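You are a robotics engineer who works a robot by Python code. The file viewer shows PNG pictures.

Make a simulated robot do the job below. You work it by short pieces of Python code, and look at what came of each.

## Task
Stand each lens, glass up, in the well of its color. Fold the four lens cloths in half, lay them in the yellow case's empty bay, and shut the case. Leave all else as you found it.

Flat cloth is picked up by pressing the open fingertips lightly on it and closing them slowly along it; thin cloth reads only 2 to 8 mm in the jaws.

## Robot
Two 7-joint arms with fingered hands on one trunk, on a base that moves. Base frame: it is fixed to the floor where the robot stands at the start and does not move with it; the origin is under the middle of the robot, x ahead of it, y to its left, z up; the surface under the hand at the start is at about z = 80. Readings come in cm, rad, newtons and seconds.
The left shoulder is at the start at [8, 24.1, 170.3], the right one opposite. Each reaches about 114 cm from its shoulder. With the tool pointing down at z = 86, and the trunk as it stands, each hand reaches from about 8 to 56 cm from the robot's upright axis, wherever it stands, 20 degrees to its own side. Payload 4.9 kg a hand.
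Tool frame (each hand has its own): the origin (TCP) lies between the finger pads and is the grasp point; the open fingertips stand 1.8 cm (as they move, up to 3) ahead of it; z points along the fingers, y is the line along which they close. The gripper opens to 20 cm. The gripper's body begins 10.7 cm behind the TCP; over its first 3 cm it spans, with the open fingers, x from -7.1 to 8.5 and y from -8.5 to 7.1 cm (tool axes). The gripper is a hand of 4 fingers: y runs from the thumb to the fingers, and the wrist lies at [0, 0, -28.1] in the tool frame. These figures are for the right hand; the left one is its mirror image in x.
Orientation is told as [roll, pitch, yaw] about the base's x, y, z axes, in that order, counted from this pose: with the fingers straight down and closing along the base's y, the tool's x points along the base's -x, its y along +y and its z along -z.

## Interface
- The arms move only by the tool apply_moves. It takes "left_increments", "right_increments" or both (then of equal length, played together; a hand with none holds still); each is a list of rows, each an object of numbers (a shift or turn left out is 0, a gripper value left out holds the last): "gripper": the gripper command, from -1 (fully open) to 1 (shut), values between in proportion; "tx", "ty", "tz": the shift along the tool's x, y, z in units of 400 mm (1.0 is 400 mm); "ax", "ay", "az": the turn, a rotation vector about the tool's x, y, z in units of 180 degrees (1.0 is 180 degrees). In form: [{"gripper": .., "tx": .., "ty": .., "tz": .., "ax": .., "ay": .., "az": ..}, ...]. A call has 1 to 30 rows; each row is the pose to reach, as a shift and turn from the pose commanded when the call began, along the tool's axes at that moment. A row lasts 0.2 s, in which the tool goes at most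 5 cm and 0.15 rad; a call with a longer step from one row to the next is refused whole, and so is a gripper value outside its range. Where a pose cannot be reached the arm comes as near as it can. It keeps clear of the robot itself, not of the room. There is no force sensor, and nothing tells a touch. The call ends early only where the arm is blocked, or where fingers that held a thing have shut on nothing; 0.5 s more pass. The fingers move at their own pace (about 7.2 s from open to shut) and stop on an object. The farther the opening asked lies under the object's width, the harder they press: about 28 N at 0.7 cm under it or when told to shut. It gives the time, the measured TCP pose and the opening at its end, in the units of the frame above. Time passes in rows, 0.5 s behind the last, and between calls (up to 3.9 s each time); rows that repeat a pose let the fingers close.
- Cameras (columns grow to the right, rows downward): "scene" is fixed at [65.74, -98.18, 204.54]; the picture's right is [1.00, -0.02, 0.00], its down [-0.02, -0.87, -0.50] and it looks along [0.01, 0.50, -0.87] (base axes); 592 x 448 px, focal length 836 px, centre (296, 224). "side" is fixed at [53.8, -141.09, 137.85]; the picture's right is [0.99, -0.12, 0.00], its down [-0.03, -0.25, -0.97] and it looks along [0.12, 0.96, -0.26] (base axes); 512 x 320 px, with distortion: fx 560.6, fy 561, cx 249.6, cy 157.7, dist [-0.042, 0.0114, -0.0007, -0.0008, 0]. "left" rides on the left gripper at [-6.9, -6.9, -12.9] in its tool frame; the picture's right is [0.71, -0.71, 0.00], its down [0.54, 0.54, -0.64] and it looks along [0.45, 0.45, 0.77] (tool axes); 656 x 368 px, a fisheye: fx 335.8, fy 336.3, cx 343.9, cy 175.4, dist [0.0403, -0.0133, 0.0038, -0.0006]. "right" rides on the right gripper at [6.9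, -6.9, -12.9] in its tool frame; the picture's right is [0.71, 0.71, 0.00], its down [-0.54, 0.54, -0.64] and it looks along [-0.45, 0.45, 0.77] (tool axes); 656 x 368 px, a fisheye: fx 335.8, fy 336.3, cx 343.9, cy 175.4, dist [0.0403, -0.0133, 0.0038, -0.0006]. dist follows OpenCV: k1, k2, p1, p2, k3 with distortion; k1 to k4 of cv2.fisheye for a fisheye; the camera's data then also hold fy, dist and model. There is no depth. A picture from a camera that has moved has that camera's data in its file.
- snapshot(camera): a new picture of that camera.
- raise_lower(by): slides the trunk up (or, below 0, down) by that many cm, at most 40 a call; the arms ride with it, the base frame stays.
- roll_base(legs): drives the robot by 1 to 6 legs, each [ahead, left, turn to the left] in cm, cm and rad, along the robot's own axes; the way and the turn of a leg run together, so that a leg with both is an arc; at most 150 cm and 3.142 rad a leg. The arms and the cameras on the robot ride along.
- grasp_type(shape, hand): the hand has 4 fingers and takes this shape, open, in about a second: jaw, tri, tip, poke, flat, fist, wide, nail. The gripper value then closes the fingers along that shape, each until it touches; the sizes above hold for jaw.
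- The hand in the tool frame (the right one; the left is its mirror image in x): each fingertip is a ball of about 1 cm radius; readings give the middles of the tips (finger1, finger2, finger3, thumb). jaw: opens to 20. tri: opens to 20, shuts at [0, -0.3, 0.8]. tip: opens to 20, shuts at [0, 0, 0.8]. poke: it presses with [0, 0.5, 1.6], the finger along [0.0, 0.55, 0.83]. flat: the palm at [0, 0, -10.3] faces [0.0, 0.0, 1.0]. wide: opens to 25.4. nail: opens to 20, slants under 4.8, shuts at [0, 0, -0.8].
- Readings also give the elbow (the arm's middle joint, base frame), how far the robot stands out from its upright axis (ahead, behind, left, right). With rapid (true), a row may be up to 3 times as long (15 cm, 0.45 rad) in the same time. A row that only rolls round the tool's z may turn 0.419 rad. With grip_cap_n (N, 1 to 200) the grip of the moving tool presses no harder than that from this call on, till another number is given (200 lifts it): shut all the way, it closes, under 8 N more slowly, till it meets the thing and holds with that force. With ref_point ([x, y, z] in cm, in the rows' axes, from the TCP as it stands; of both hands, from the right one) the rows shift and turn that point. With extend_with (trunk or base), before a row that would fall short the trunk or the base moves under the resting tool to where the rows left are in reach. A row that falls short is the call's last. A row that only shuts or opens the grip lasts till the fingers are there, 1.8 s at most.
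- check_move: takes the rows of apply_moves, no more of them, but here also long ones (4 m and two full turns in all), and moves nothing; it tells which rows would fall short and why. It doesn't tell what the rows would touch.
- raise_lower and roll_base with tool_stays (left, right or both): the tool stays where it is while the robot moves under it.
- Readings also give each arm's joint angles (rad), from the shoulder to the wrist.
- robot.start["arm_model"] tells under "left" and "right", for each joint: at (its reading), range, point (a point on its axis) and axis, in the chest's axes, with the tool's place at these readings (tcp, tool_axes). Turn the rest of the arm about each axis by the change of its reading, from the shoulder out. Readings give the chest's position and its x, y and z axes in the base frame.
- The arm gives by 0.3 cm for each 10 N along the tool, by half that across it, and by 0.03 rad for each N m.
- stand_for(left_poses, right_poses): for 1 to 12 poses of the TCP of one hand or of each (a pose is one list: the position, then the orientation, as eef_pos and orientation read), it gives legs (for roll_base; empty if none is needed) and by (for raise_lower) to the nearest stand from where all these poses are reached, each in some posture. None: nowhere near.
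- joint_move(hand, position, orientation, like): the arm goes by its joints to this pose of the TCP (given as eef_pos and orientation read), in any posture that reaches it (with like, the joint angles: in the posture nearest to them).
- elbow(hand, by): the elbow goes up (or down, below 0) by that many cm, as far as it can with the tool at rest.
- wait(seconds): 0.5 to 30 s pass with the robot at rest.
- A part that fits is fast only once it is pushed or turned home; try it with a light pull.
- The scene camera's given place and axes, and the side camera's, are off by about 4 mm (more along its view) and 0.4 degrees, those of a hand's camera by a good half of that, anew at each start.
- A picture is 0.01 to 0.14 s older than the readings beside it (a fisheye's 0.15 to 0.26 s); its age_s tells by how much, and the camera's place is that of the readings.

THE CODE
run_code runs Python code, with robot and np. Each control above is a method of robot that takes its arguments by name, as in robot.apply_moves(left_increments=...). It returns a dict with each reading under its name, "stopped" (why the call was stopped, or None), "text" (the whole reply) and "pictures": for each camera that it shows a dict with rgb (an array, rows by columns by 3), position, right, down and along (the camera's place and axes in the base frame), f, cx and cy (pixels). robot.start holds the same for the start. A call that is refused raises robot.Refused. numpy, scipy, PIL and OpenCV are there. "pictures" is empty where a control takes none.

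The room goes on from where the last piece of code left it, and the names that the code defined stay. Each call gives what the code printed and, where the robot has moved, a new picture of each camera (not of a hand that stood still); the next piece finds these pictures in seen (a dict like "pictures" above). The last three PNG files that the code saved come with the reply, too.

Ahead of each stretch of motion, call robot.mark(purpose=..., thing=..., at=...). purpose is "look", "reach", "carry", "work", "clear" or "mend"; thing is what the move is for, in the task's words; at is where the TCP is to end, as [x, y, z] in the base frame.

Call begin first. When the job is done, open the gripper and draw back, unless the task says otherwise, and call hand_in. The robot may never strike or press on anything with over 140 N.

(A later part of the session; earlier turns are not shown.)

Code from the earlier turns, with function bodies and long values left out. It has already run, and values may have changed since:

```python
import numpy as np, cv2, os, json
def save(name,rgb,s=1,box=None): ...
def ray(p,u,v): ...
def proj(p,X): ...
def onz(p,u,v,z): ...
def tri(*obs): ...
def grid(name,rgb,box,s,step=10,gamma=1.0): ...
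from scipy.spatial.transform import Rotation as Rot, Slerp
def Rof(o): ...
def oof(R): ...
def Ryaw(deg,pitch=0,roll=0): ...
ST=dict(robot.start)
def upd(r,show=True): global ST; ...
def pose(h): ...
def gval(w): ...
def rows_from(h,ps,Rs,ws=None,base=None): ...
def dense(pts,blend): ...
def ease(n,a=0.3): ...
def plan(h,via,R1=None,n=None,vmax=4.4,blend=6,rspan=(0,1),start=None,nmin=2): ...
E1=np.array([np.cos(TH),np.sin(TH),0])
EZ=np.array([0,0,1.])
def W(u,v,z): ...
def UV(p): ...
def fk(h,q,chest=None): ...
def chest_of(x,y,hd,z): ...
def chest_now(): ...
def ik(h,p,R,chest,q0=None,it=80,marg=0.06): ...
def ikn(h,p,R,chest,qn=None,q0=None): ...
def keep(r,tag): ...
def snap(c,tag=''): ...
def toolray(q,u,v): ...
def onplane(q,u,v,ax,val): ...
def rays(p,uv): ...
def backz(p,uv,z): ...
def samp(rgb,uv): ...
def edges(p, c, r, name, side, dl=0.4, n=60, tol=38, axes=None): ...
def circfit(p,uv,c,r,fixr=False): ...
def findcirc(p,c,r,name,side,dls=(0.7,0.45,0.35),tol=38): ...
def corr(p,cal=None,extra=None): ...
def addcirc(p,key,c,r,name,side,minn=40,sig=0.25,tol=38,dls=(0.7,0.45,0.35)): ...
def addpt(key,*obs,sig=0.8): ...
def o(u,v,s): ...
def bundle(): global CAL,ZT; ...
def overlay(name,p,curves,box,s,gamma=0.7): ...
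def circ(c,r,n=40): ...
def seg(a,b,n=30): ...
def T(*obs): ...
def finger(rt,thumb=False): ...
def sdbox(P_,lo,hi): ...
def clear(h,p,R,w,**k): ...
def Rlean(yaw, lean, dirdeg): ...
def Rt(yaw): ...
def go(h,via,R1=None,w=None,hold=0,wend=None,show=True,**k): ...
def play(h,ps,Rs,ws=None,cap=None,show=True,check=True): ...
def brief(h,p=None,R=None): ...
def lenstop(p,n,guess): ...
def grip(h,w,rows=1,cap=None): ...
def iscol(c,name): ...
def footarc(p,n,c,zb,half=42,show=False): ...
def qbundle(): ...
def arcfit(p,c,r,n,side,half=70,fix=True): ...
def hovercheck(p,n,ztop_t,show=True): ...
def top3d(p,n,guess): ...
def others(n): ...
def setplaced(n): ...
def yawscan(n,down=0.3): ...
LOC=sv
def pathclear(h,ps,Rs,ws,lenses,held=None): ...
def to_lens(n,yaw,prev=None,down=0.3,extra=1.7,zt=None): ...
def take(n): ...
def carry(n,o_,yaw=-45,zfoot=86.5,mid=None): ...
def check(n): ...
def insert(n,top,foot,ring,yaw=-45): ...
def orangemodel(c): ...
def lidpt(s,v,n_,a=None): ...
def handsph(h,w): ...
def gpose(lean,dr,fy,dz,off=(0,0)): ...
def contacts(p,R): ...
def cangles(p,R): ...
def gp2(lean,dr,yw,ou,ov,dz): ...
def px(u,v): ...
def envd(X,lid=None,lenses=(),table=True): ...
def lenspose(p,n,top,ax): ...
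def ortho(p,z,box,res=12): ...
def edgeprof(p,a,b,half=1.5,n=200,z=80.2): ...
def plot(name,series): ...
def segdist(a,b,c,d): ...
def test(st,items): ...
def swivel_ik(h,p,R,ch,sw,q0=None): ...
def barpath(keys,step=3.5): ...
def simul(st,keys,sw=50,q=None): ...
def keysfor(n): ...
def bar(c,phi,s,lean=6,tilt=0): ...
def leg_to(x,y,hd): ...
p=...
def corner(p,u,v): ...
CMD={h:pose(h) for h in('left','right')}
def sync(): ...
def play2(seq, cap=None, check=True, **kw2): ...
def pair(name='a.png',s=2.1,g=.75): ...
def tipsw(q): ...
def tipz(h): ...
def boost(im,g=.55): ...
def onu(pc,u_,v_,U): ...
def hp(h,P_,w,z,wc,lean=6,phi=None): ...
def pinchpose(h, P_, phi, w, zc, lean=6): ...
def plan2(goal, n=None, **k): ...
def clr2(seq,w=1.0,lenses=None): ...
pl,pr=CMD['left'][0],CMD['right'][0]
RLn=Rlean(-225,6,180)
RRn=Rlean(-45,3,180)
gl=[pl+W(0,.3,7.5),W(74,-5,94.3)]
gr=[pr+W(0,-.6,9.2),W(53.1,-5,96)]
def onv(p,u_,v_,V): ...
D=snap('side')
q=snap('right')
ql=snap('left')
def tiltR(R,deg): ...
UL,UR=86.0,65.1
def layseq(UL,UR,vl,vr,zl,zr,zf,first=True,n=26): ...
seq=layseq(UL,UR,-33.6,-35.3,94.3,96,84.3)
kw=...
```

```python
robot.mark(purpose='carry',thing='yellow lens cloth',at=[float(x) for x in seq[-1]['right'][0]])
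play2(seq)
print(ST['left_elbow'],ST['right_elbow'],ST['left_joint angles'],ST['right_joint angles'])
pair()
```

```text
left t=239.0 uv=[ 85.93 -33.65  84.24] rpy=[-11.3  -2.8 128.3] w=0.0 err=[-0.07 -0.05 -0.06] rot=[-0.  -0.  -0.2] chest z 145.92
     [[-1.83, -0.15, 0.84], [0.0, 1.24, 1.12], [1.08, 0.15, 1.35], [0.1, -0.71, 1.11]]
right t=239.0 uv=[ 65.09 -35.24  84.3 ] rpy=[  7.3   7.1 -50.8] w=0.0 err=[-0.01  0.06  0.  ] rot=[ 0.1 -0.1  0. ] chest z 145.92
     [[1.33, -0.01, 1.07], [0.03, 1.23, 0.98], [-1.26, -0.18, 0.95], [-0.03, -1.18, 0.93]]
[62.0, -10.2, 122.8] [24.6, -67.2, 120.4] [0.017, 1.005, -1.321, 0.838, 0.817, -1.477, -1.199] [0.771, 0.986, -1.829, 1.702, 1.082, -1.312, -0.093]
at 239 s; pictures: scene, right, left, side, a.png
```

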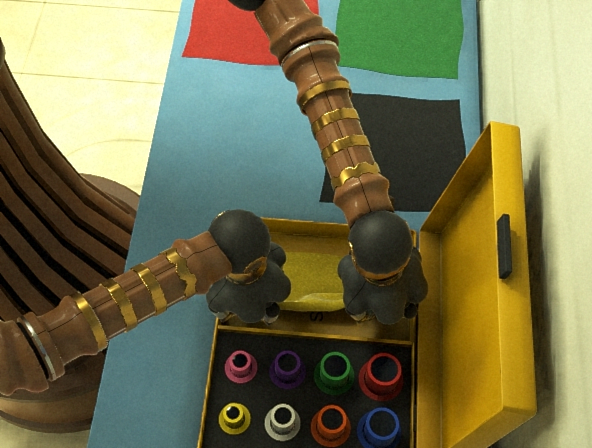

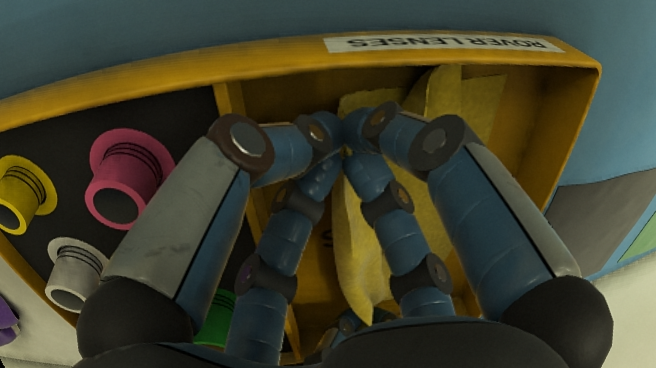

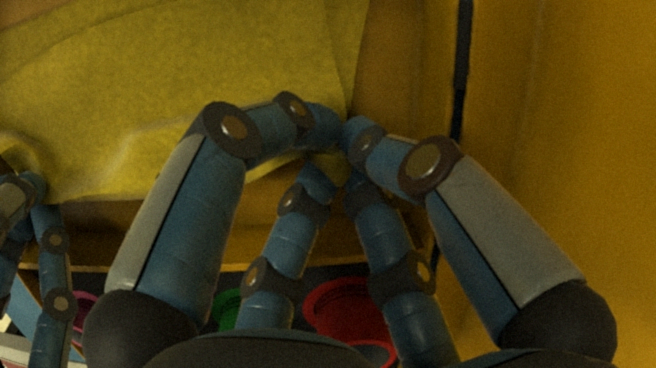

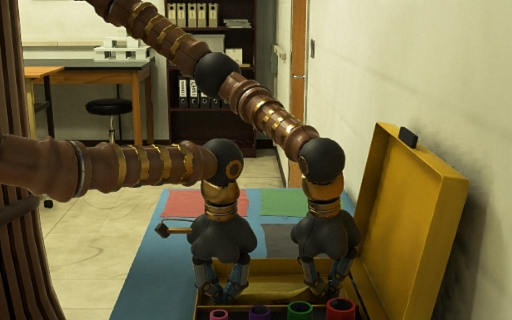

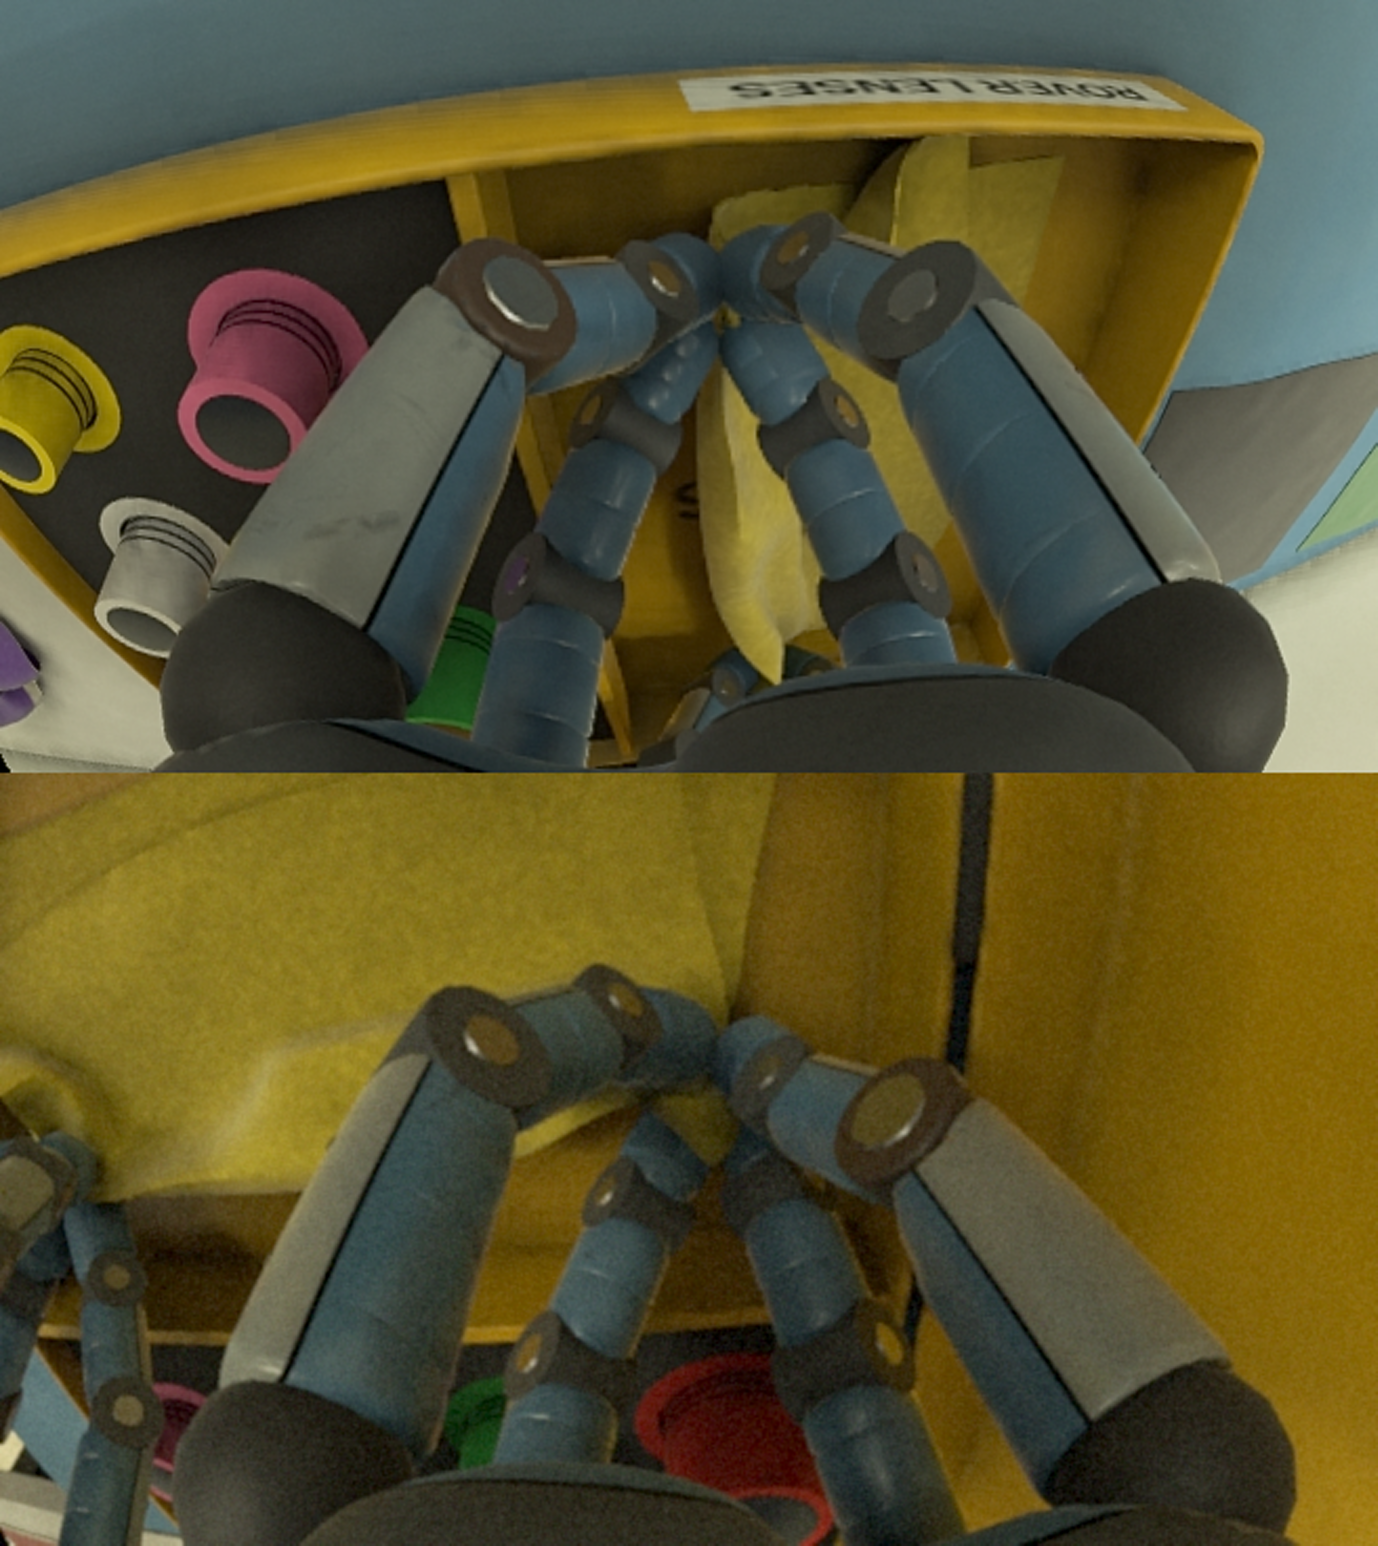

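```python
import inspect
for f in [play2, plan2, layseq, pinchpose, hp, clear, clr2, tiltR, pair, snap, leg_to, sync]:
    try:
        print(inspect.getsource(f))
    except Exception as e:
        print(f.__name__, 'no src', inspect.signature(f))
print({k:(np.round(UV(v[0]),2), v[2]) for k,v in CMD.items()})
pair()
p=snap('scene'); save(p['rgb'],'b.png') if False else None
```

```text
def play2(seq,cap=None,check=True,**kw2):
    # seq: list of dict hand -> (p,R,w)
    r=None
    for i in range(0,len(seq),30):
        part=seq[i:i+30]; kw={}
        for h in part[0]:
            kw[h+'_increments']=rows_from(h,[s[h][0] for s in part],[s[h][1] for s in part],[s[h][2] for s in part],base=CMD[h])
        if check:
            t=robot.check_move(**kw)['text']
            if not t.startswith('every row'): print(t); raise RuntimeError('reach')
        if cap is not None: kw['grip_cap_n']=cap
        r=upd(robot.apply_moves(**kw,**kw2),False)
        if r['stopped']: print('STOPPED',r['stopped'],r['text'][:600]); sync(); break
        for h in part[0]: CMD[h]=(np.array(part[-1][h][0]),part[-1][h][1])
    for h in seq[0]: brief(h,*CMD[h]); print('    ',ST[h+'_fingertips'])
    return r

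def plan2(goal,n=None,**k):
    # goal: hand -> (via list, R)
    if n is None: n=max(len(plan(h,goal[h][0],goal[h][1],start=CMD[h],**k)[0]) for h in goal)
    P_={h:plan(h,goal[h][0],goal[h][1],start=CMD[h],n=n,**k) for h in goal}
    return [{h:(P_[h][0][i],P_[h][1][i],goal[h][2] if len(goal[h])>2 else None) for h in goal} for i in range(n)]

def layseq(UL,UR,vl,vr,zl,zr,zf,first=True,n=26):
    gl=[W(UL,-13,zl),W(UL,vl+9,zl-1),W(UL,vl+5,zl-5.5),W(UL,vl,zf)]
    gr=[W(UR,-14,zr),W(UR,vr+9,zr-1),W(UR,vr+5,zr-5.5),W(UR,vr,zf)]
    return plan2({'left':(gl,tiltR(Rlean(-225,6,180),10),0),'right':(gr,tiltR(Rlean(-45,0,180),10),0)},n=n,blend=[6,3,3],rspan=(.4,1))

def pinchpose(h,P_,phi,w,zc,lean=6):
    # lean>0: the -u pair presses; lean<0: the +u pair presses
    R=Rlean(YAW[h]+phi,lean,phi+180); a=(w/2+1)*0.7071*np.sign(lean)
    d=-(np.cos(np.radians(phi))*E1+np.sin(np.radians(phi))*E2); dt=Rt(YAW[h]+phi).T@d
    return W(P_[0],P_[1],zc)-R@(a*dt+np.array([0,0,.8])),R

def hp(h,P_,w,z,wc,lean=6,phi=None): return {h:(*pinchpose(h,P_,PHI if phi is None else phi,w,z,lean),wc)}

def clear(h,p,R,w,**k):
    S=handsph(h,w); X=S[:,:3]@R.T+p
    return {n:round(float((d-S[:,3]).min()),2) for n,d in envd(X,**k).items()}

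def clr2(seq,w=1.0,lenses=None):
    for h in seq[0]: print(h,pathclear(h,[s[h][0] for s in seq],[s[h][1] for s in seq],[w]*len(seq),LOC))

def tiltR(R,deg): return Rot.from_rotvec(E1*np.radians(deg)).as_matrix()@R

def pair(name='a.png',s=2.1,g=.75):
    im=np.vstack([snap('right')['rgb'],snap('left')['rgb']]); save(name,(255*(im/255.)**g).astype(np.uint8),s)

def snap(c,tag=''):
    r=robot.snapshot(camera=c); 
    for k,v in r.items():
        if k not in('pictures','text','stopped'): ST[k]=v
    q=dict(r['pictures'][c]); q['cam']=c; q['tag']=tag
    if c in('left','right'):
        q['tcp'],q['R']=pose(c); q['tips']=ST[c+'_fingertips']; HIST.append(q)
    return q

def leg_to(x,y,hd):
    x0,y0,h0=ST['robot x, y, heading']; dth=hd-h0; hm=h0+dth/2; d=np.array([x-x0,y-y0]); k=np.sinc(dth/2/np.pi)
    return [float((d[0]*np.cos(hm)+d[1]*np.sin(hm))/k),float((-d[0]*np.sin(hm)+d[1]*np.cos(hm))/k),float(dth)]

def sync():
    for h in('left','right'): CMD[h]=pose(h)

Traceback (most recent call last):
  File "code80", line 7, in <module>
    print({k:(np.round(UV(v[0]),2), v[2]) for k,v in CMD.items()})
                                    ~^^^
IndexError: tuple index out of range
at 239 s; pictures: none, as the robot has not moved
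```

```python
print({k:np.round(UV(v[0]),2) for k,v in CMD.items()})
pair()
p=snap('scene'); save('b.png',p['rgb'],2)
```

```text
{'left': array([ 86. , -33.6,  84.3]), 'right': array([ 65.1, -35.3,  84.3])}
at 239 s; pictures: a.png, b.png
```

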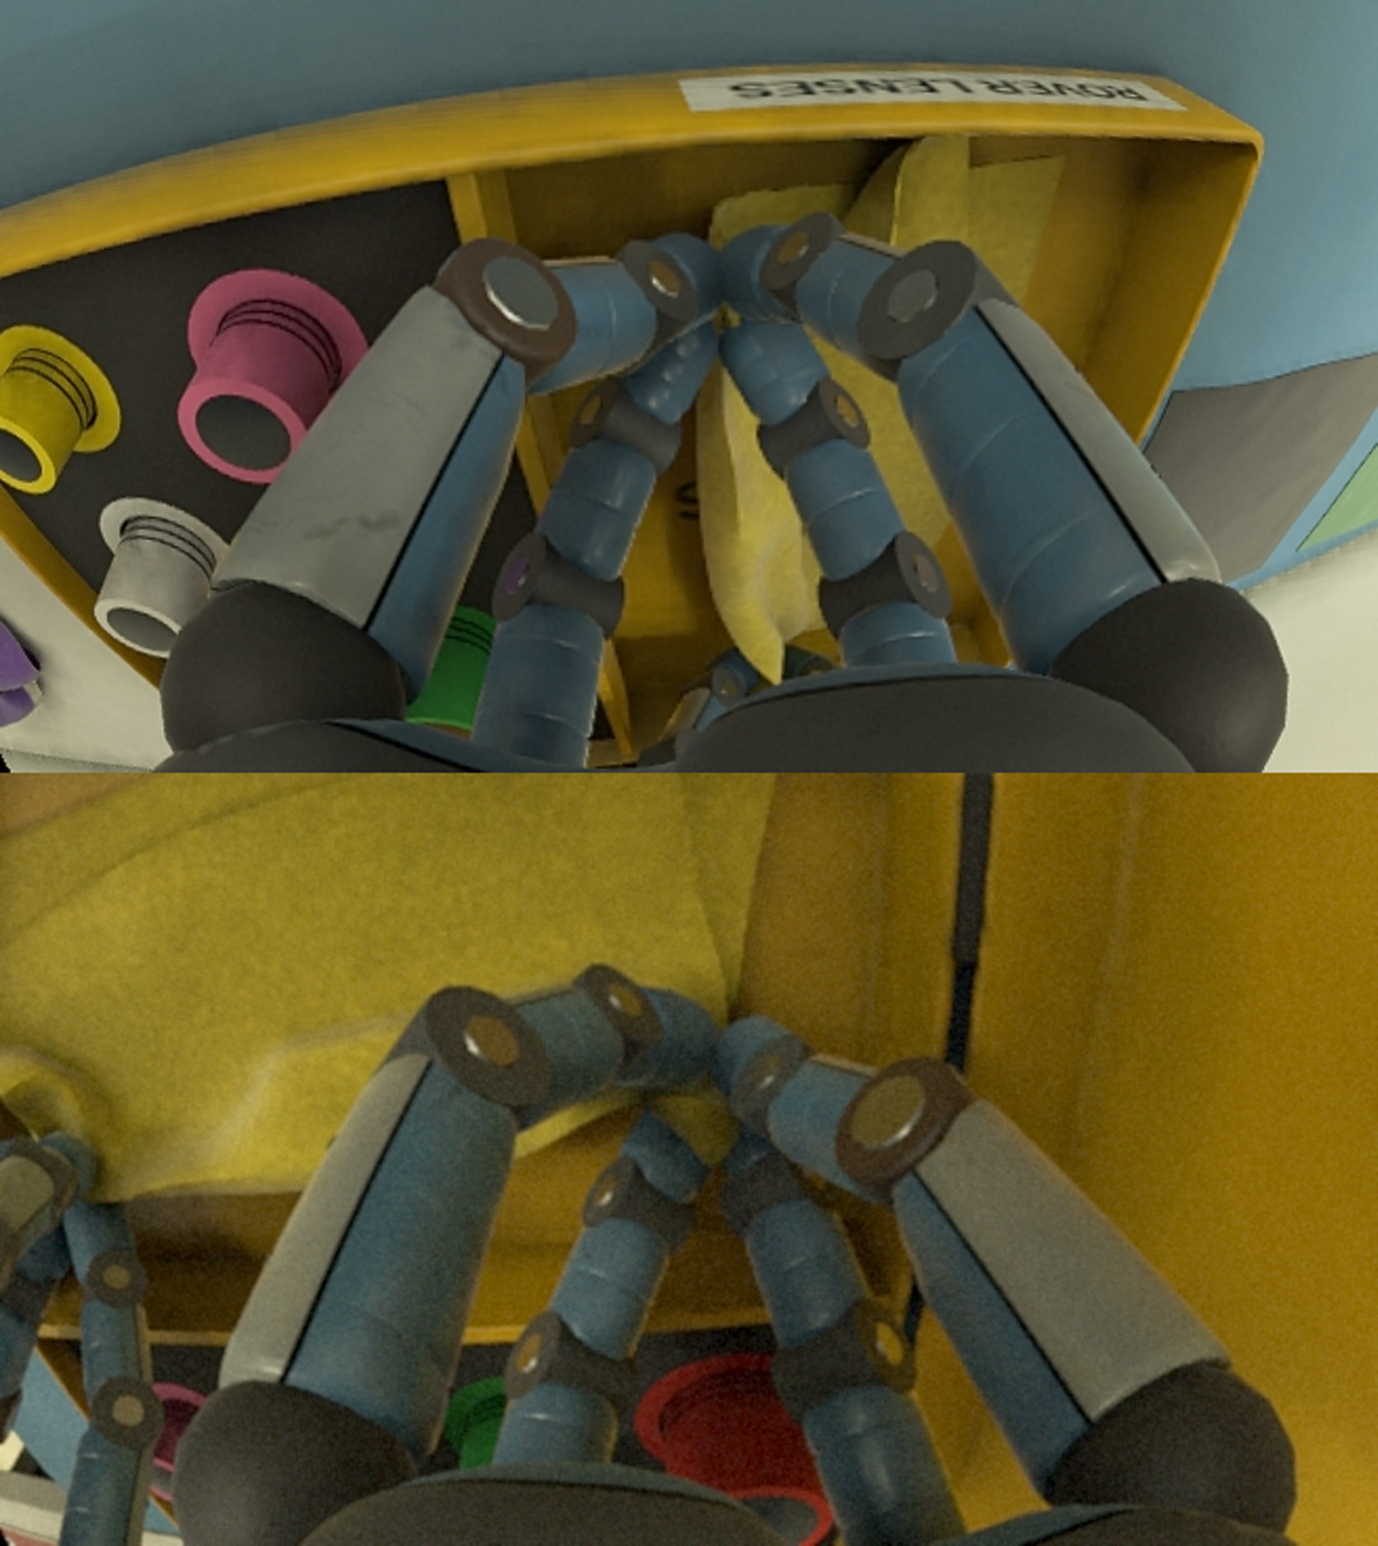

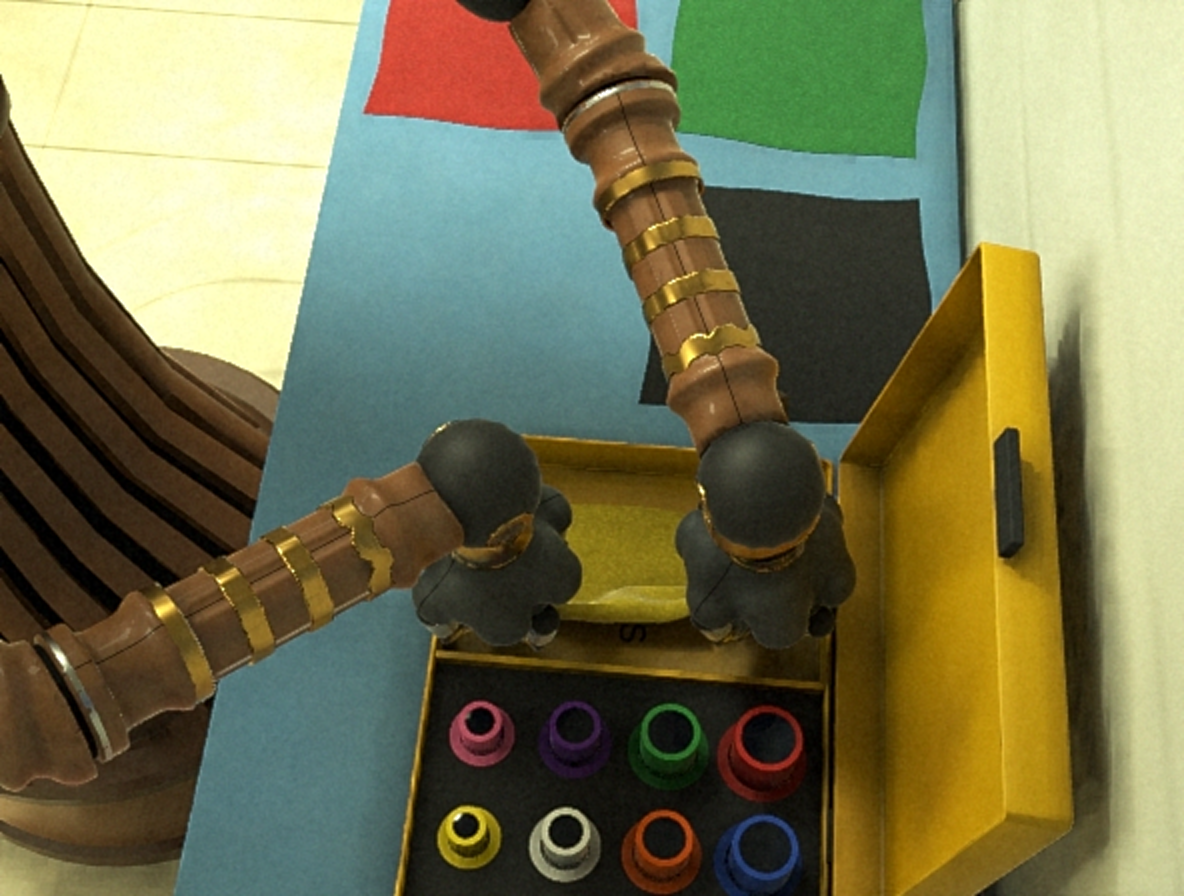

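```python
for h,(u,v) in {'left':(86,-33.6),'right':(65.1,-35.3)}.items():
    R=CMD[h][1]
    for dv,dz,w in [(0,0,0),(-1,0,0),(-1,0,2),(-1,.8,3),(-1.5,1,3),(-1.5,2,3),(-2,2,3),(-2,3,4),(0,.8,3)]:
        c=clear(h,W(u,v+dv,84.3+dz),R,w,lenses=LOC)
        print(h,dv,dz,w,{k:x for k,x in c.items() if x<2.5})
print(tipz('left'),tipz('right'))
print(ST['text'] if 'text' in ST else '')
```

```text
left 0 0 0 {'table': 2.27, 'case': 1.24, 'lid': 1.75}
left -1 0 0 {'table': 2.27, 'case': 1.24, 'lid': 1.75}
left -1 0 2 {'table': 2.08, 'case': 0.5, 'lid': 1.06}
left -1 0.8 3 {'case': 0.64, 'lid': 0.99}
left -1.5 1 3 {'case': 0.69, 'lid': 1.05}
left -1.5 2 3 {'case': 1.32, 'lid': 1.41}
left -2 2 3 {'case': 1.02, 'lid': 1.41}
left -2 3 4 {'case': 1.63, 'lid': 1.84}
left 0 0.8 3 {'case': 0.64, 'lid': 0.99}
right 0 0 0 {'table': 2.34, 'case': 1.06}
right -1 0 0 {'table': 2.34, 'case': 0.31}
right -1 0 2 {'table': 2.22, 'case': -0.39}
right -1 0.8 3 {'case': -0.09}
right -1.5 1 3 {'case': -0.23, 'purple': 2.27}
right -1.5 2 3 {'case': 0.54}
right -2 2 3 {'case': 0.21}
right -2 3 4 {'case': 0.76}
right 0 0.8 3 {'case': 0.54}
[[84.84, -32.11, 83.54], [85.18, -34.31, 82.9], [86.73, -34.29, 82.84], [86.62, -33.05, 83.29]] [[64.14, -34.13, 83.41], [65.94, -34.19, 83.49], [65.86, -36.07, 83.19], [64.28, -35.92, 83.23]]
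time_s: 239.0
left_eef_pos: [81.72, -42.88, 84.24]
left_orientation: [-0.197, -0.049, 2.239]
left_gripper_width: 0.0
left_shape: jaw
left_fingertips: [[-1.83, -0.15, 0.84], [0.0, 1.24, 1.12], [1.08, 0.15, 1.35], [0.1, -0.71, 1.11]]
left_joint angles: [0.017, 1.005, -1.321, 0.838, 0.817, -1.477, -1.199]
left_elbow: [62.0, -10.2, 122.8]
right_eef_pos: [60.83, -42.17, 84.3]
right_orientation: [0.127, 0.124, -0.887]
right_gripper_width: 0.0
right_shape: jaw
right_fingertips: [[1.33, -0.01, 1.07], [0.03, 1.23, 0.98], [-1.26, -0.18, 0.95], [-0.03, -1.18, 0.93]]
right_joint angles: [0.771, 0.986, -1.829, 1.702, 1.082, -1.312, -0.093]
right_elbow: [24.6, -67.2, 120.4]
left joints allow a turn about the tool's z of: [1.745, -4.538]
right joints allow a turn about the tool's z of: [3.665, -2.967]
trunk travel left (down, up): [-47.7, 36.3]
robot x, y, heading: [11.18, -8.86, -0.446]
stands out: [85.0, 30.0, 32.0, 55.0]
chest position: [11.81, -9.41, 145.92]
chest axes: [[0.9029, -0.4298, -0.0052], [0.4298, 0.9029, 0.0009], [0.0043, -0.0031, 1.0]]
at 239 s; pictures: none, as the robot has not moved
```

```python
RL,RR=CMD['left'][1],CMD['right'][1]
seq=[]
for i in range(1,9):
    f=i/8
    seq.append({'left':(W(86-.1*f,-33.6-1.2*min(1,f*2),84.3+.9*f),RL,0 if i<3 else 3.2),'right':(W(65.1+.1*f,-35.3,84.3+.9*f),RR,0 if i<3 else 3.2)})
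for z in [85.6,86.3,87.4,88.8,90.3,91.6,92.5,93]:
    seq.append({'left':(W(85.9-.08*(z-85.2),-34.8,z),RL,3.2),'right':(W(65.2,-35.3,z),RR,3.2)})
clr2(seq,3.2)
robot.mark(purpose='clear',thing='yellow lens cloth',at=W(65.2,-35.3,93).tolist())
play2(seq)
pair()
p=snap('scene'); save('b.png',p['rgb'],4,(180,190,440,360))
```

```text
left (0.17, 'case', 0)
right (0.14, 'case', 0)
left t=242.6 uv=[ 85.24 -34.78  93.01] rpy=[-11.4  -2.7 128.3] w=3.16 err=[-0.04  0.02  0.01] rot=[-0.1 -0.2 -0.2] chest z 145.97
     [[-2.58, 0.02, 0.78], [-0.02, 2.58, 0.76], [2.59, 0.04, 0.77], [-0.02, -2.55, 0.83]]
right t=242.6 uv=[ 65.22 -35.31  93.02] rpy=[  7.3   7.  -50.8] w=3.27 err=[ 0.02 -0.01  0.02] rot=[ 0.1 -0.2  0. ] chest z 145.97
     [[2.58, -0.06, 0.82], [-0.03, 2.67, 0.85], [-2.64, -0.02, 0.77], [0.06, -2.59, 0.71]]
at 243 s; pictures: scene, right, left, side, a.png, b.png
```

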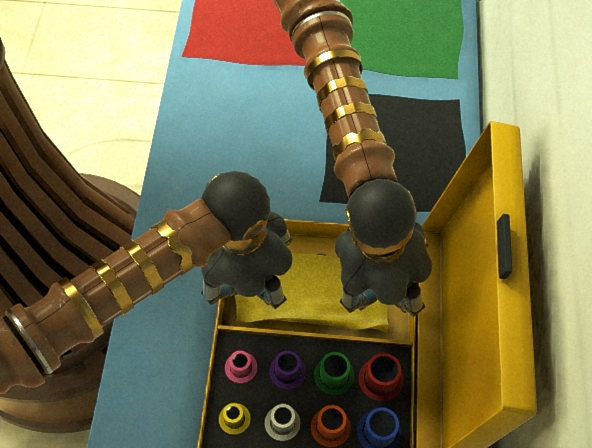

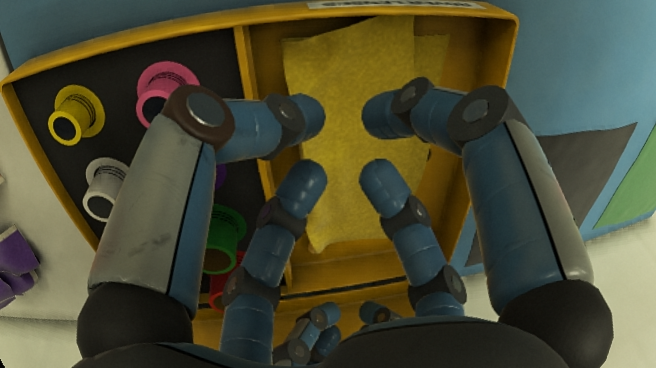

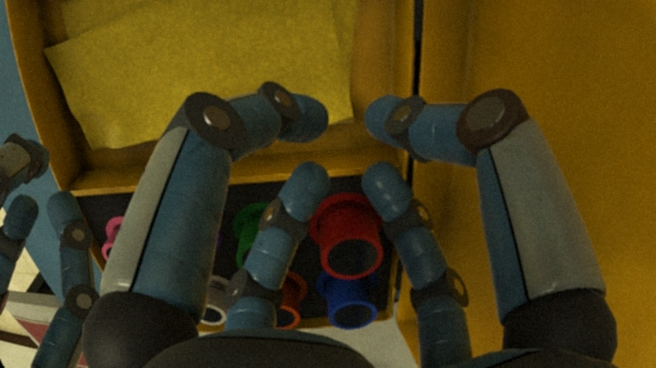

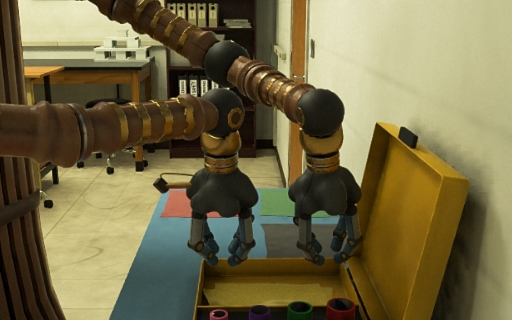

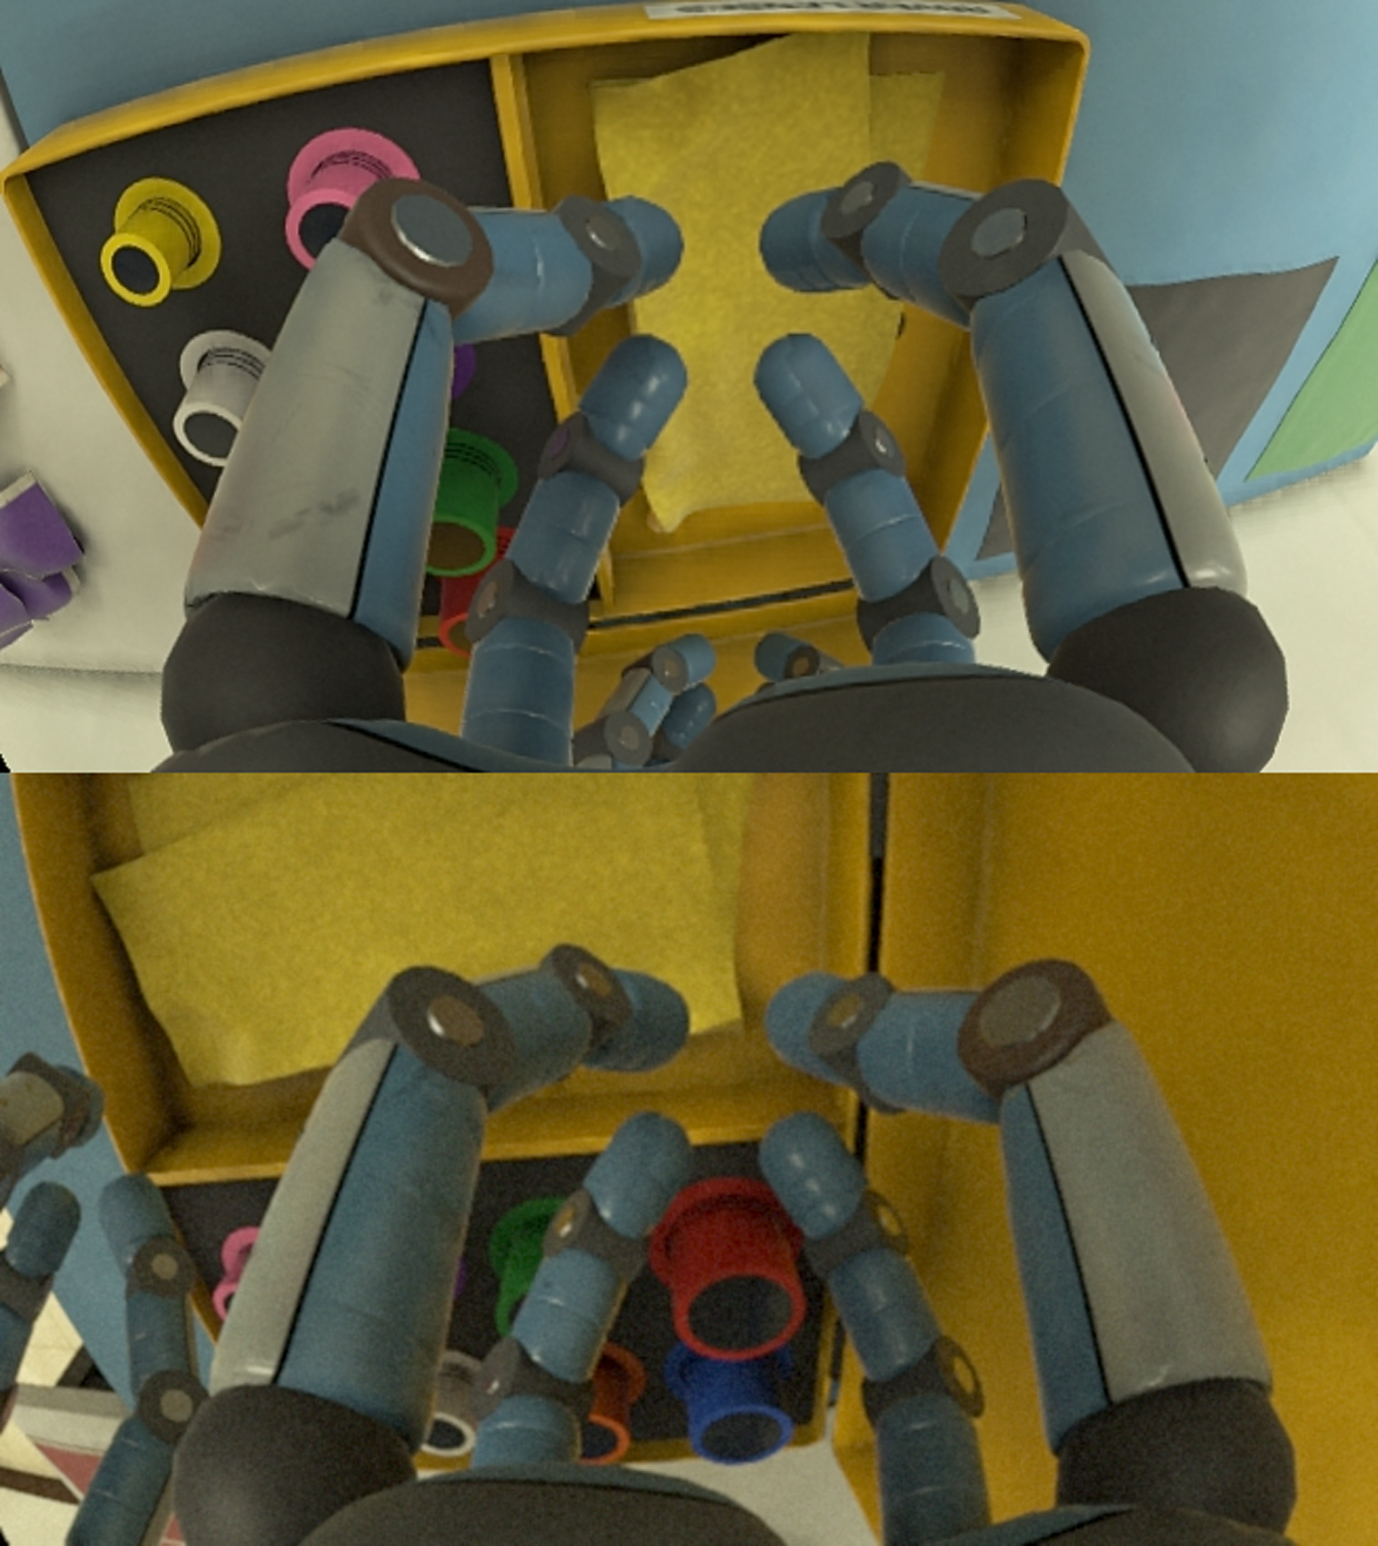

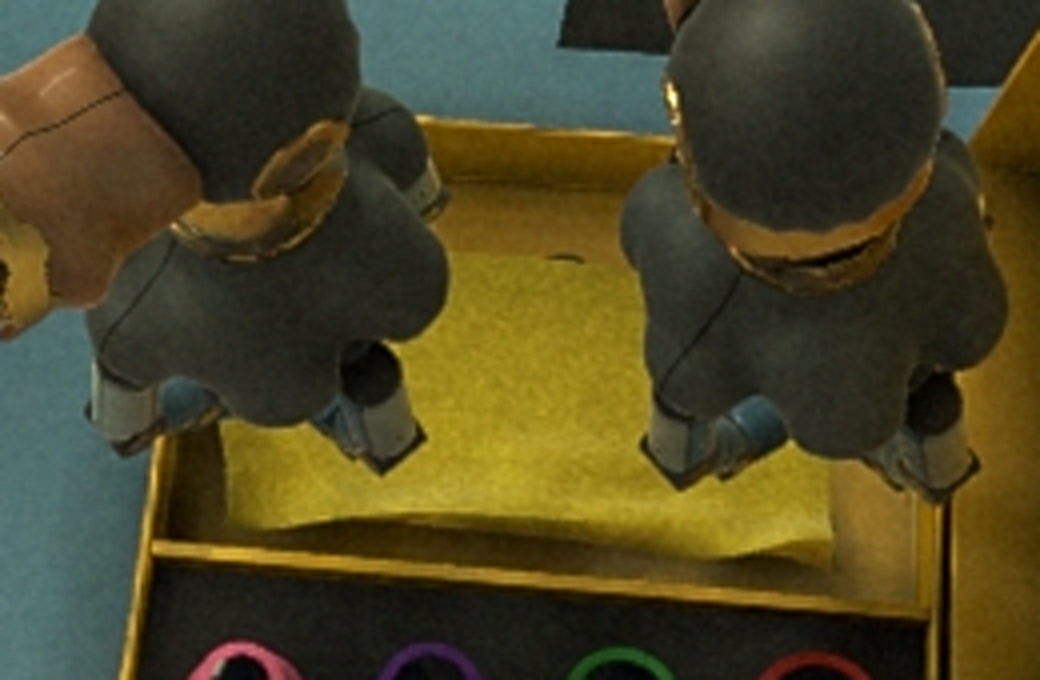

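```python
pr,pl,ps=snap('right'),snap('left'),snap('scene')
box=(58,93,-43,-18)
ims=[ortho(p,81.0,box,24) for p in (pr,pl)]
im=np.vstack(ims).astype(np.float32)
save('a.png',np.clip(boost(im.astype(np.uint8),.8)*1.3,0,255).astype(np.uint8),1.2)
```

```text
at 243 s; pictures: a.png
```

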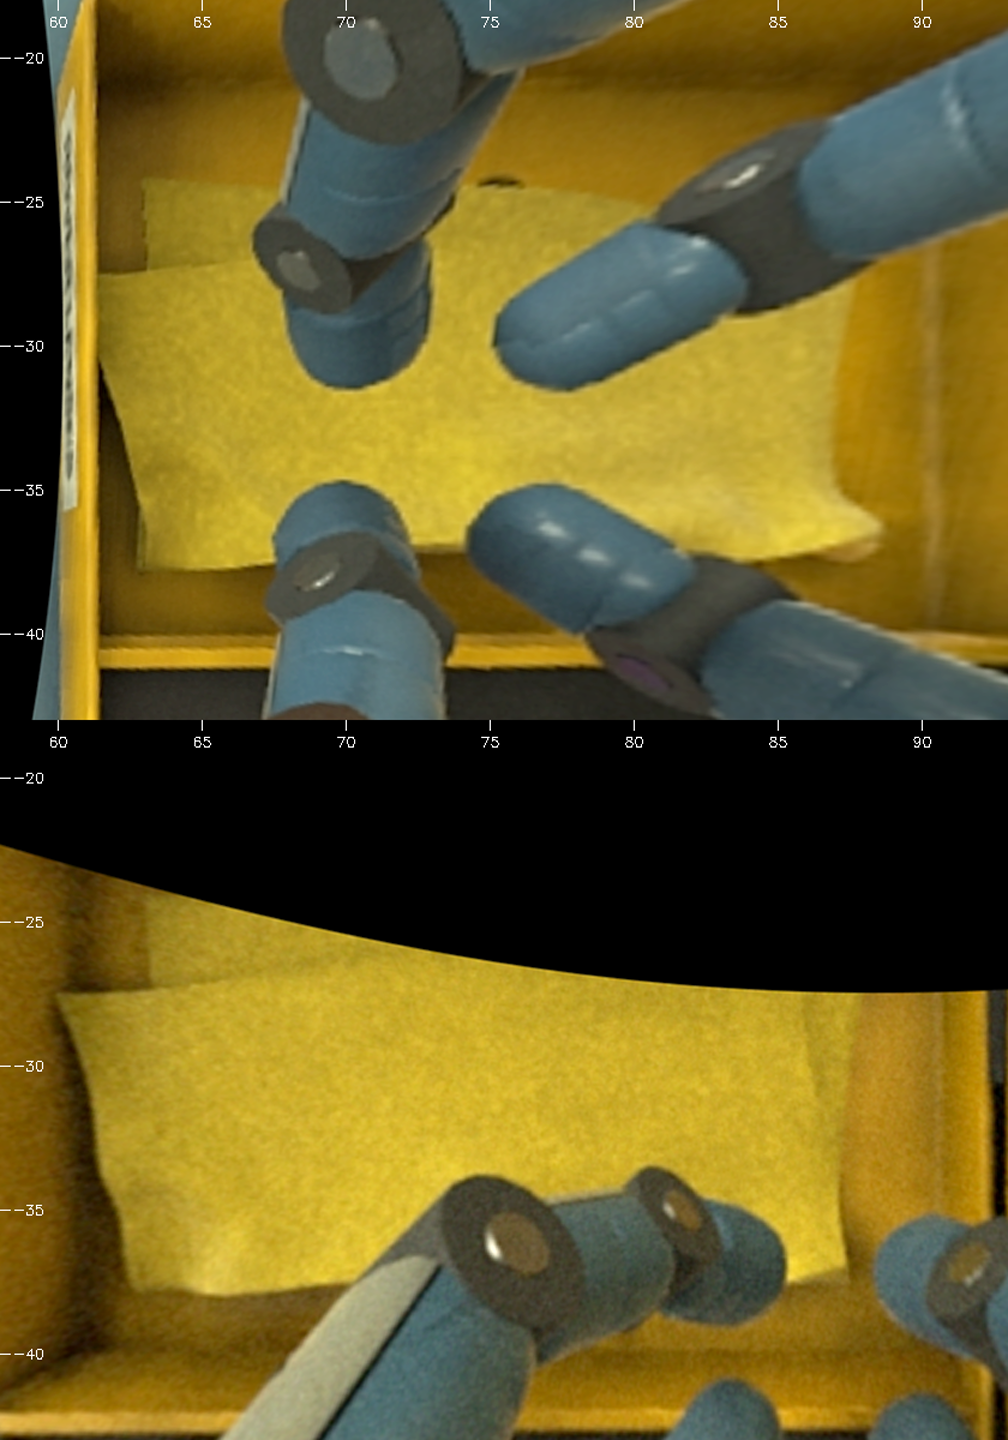

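```python
def edge_u(p,z,v0,v1,u0,u1):
    im=ortho(p,z,(u0,u1,v0,v1),40).astype(float)[30:,30:]
    g=(im[...,1]-0.6*im[...,0]).mean(0); d=np.gradient(cv2.GaussianBlur(g[None],(0,0),2)[0]); i=np.argmax(d); return u0+(i+30)/40
for z in (80.6,80.8,81,81.2,81.4):
    print(z,edge_u(pr,z,-26.6,-24.2,61.3,65),edge_u(pl,z,-26.6,-24.2,61.3,65))
for w in (0,2,3.2):
  for u in (66,66.5,67,67.5):
    for lean in (0,-5):
        R=Rlean(-45,lean,180)
        print(w,u,lean,{k:x for k,x in clear('right',W(u,-30.5,82.85),R,w,lenses=LOC).items() if k=='case'},{k:x for k,x in clear('right',W(u+2.2,-28.3,82.85),R,w,lenses=LOC).items() if k=='case'})
```

```text
80.6 63.175 62.824999999999996
80.8 63.099999999999994 62.974999999999994
81 63.025 63.15
81.2 62.949999999999996 63.3
81.4 62.9 63.449999999999996
0 66 0 {'case': 1.34} {'case': 3.25}
0 66 -5 {'case': 1.62} {'case': 3.28}
0 66.5 0 {'case': 1.78} {'case': 3.43}
0 66.5 -5 {'case': 2.09} {'case': 3.28}
0 67 0 {'case': 2.21} {'case': 3.43}
0 67 -5 {'case': 2.57} {'case': 3.28}
0 67.5 0 {'case': 2.65} {'case': 3.43}
0 67.5 -5 {'case': 3.04} {'case': 3.28}
2 66 0 {'case': 0.67} {'case': 2.7}
2 66 -5 {'case': 0.99} {'case': 2.68}
2 66.5 0 {'case': 1.14} {'case': 2.8}
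2 66.5 -5 {'case': 1.45} {'case': 2.68}
2 67 0 {'case': 1.62} {'case': 2.8}
2 67 -5 {'case': 1.92} {'case': 2.68}
2 67.5 0 {'case': 2.07} {'case': 2.8}
2 67.5 -5 {'case': 2.39} {'case': 2.68}
3.2 66 0 {'case': 0.34} {'case': 2.38}
3.2 66 -5 {'case': 0.6} {'case': 2.34}
3.2 66.5 0 {'case': 0.78} {'case': 2.47}
3.2 66.5 -5 {'case': 1.1} {'case': 2.34}
3.2 67 0 {'case': 1.25} {'case': 2.47}
3.2 67 -5 {'case': 1.58} {'case': 2.34}
3.2 67.5 0 {'case': 1.73} {'case': 2.47}
3.2 67.5 -5 {'case': 2.05} {'case': 2.34}
at 243 s; pictures: none, as the robot has not moved
```

```python
R=Rlean(-45,0,180)
seq=plan2({'right':([W(66.5,-30.7,86.5),W(66.5,-30.7,82.82)],R,2.0)},blend=3,rspan=(0,.7),vmax=3)
clr2(seq,3.0)
robot.mark(purpose='reach',thing='yellow lens cloth',at=W(66.5,-30.7,82.82).tolist())
play2(seq)
print(tipz('right'))
pair()
```

```text
right (0.83, 'case', 4)
right t=244.0 uv=[ 66.5  -30.62  82.77] rpy=[ -0.1   0.1 -51.2] w=1.97 err=[ 0.    0.08 -0.05] rot=[0.  0.2 0.1] chest z 145.92
     [[2.05, 0.01, 0.77], [-0.04, 1.93, 0.78], [-1.89, 0.06, 0.85], [-0.01, -2.06, 0.8]]
[[65.05, -29.16, 82.0], [67.89, -29.28, 81.99], [67.88, -31.91, 81.92], [65.05, -32.08, 81.97]]
at 244 s; pictures: scene, right, side, a.png
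```

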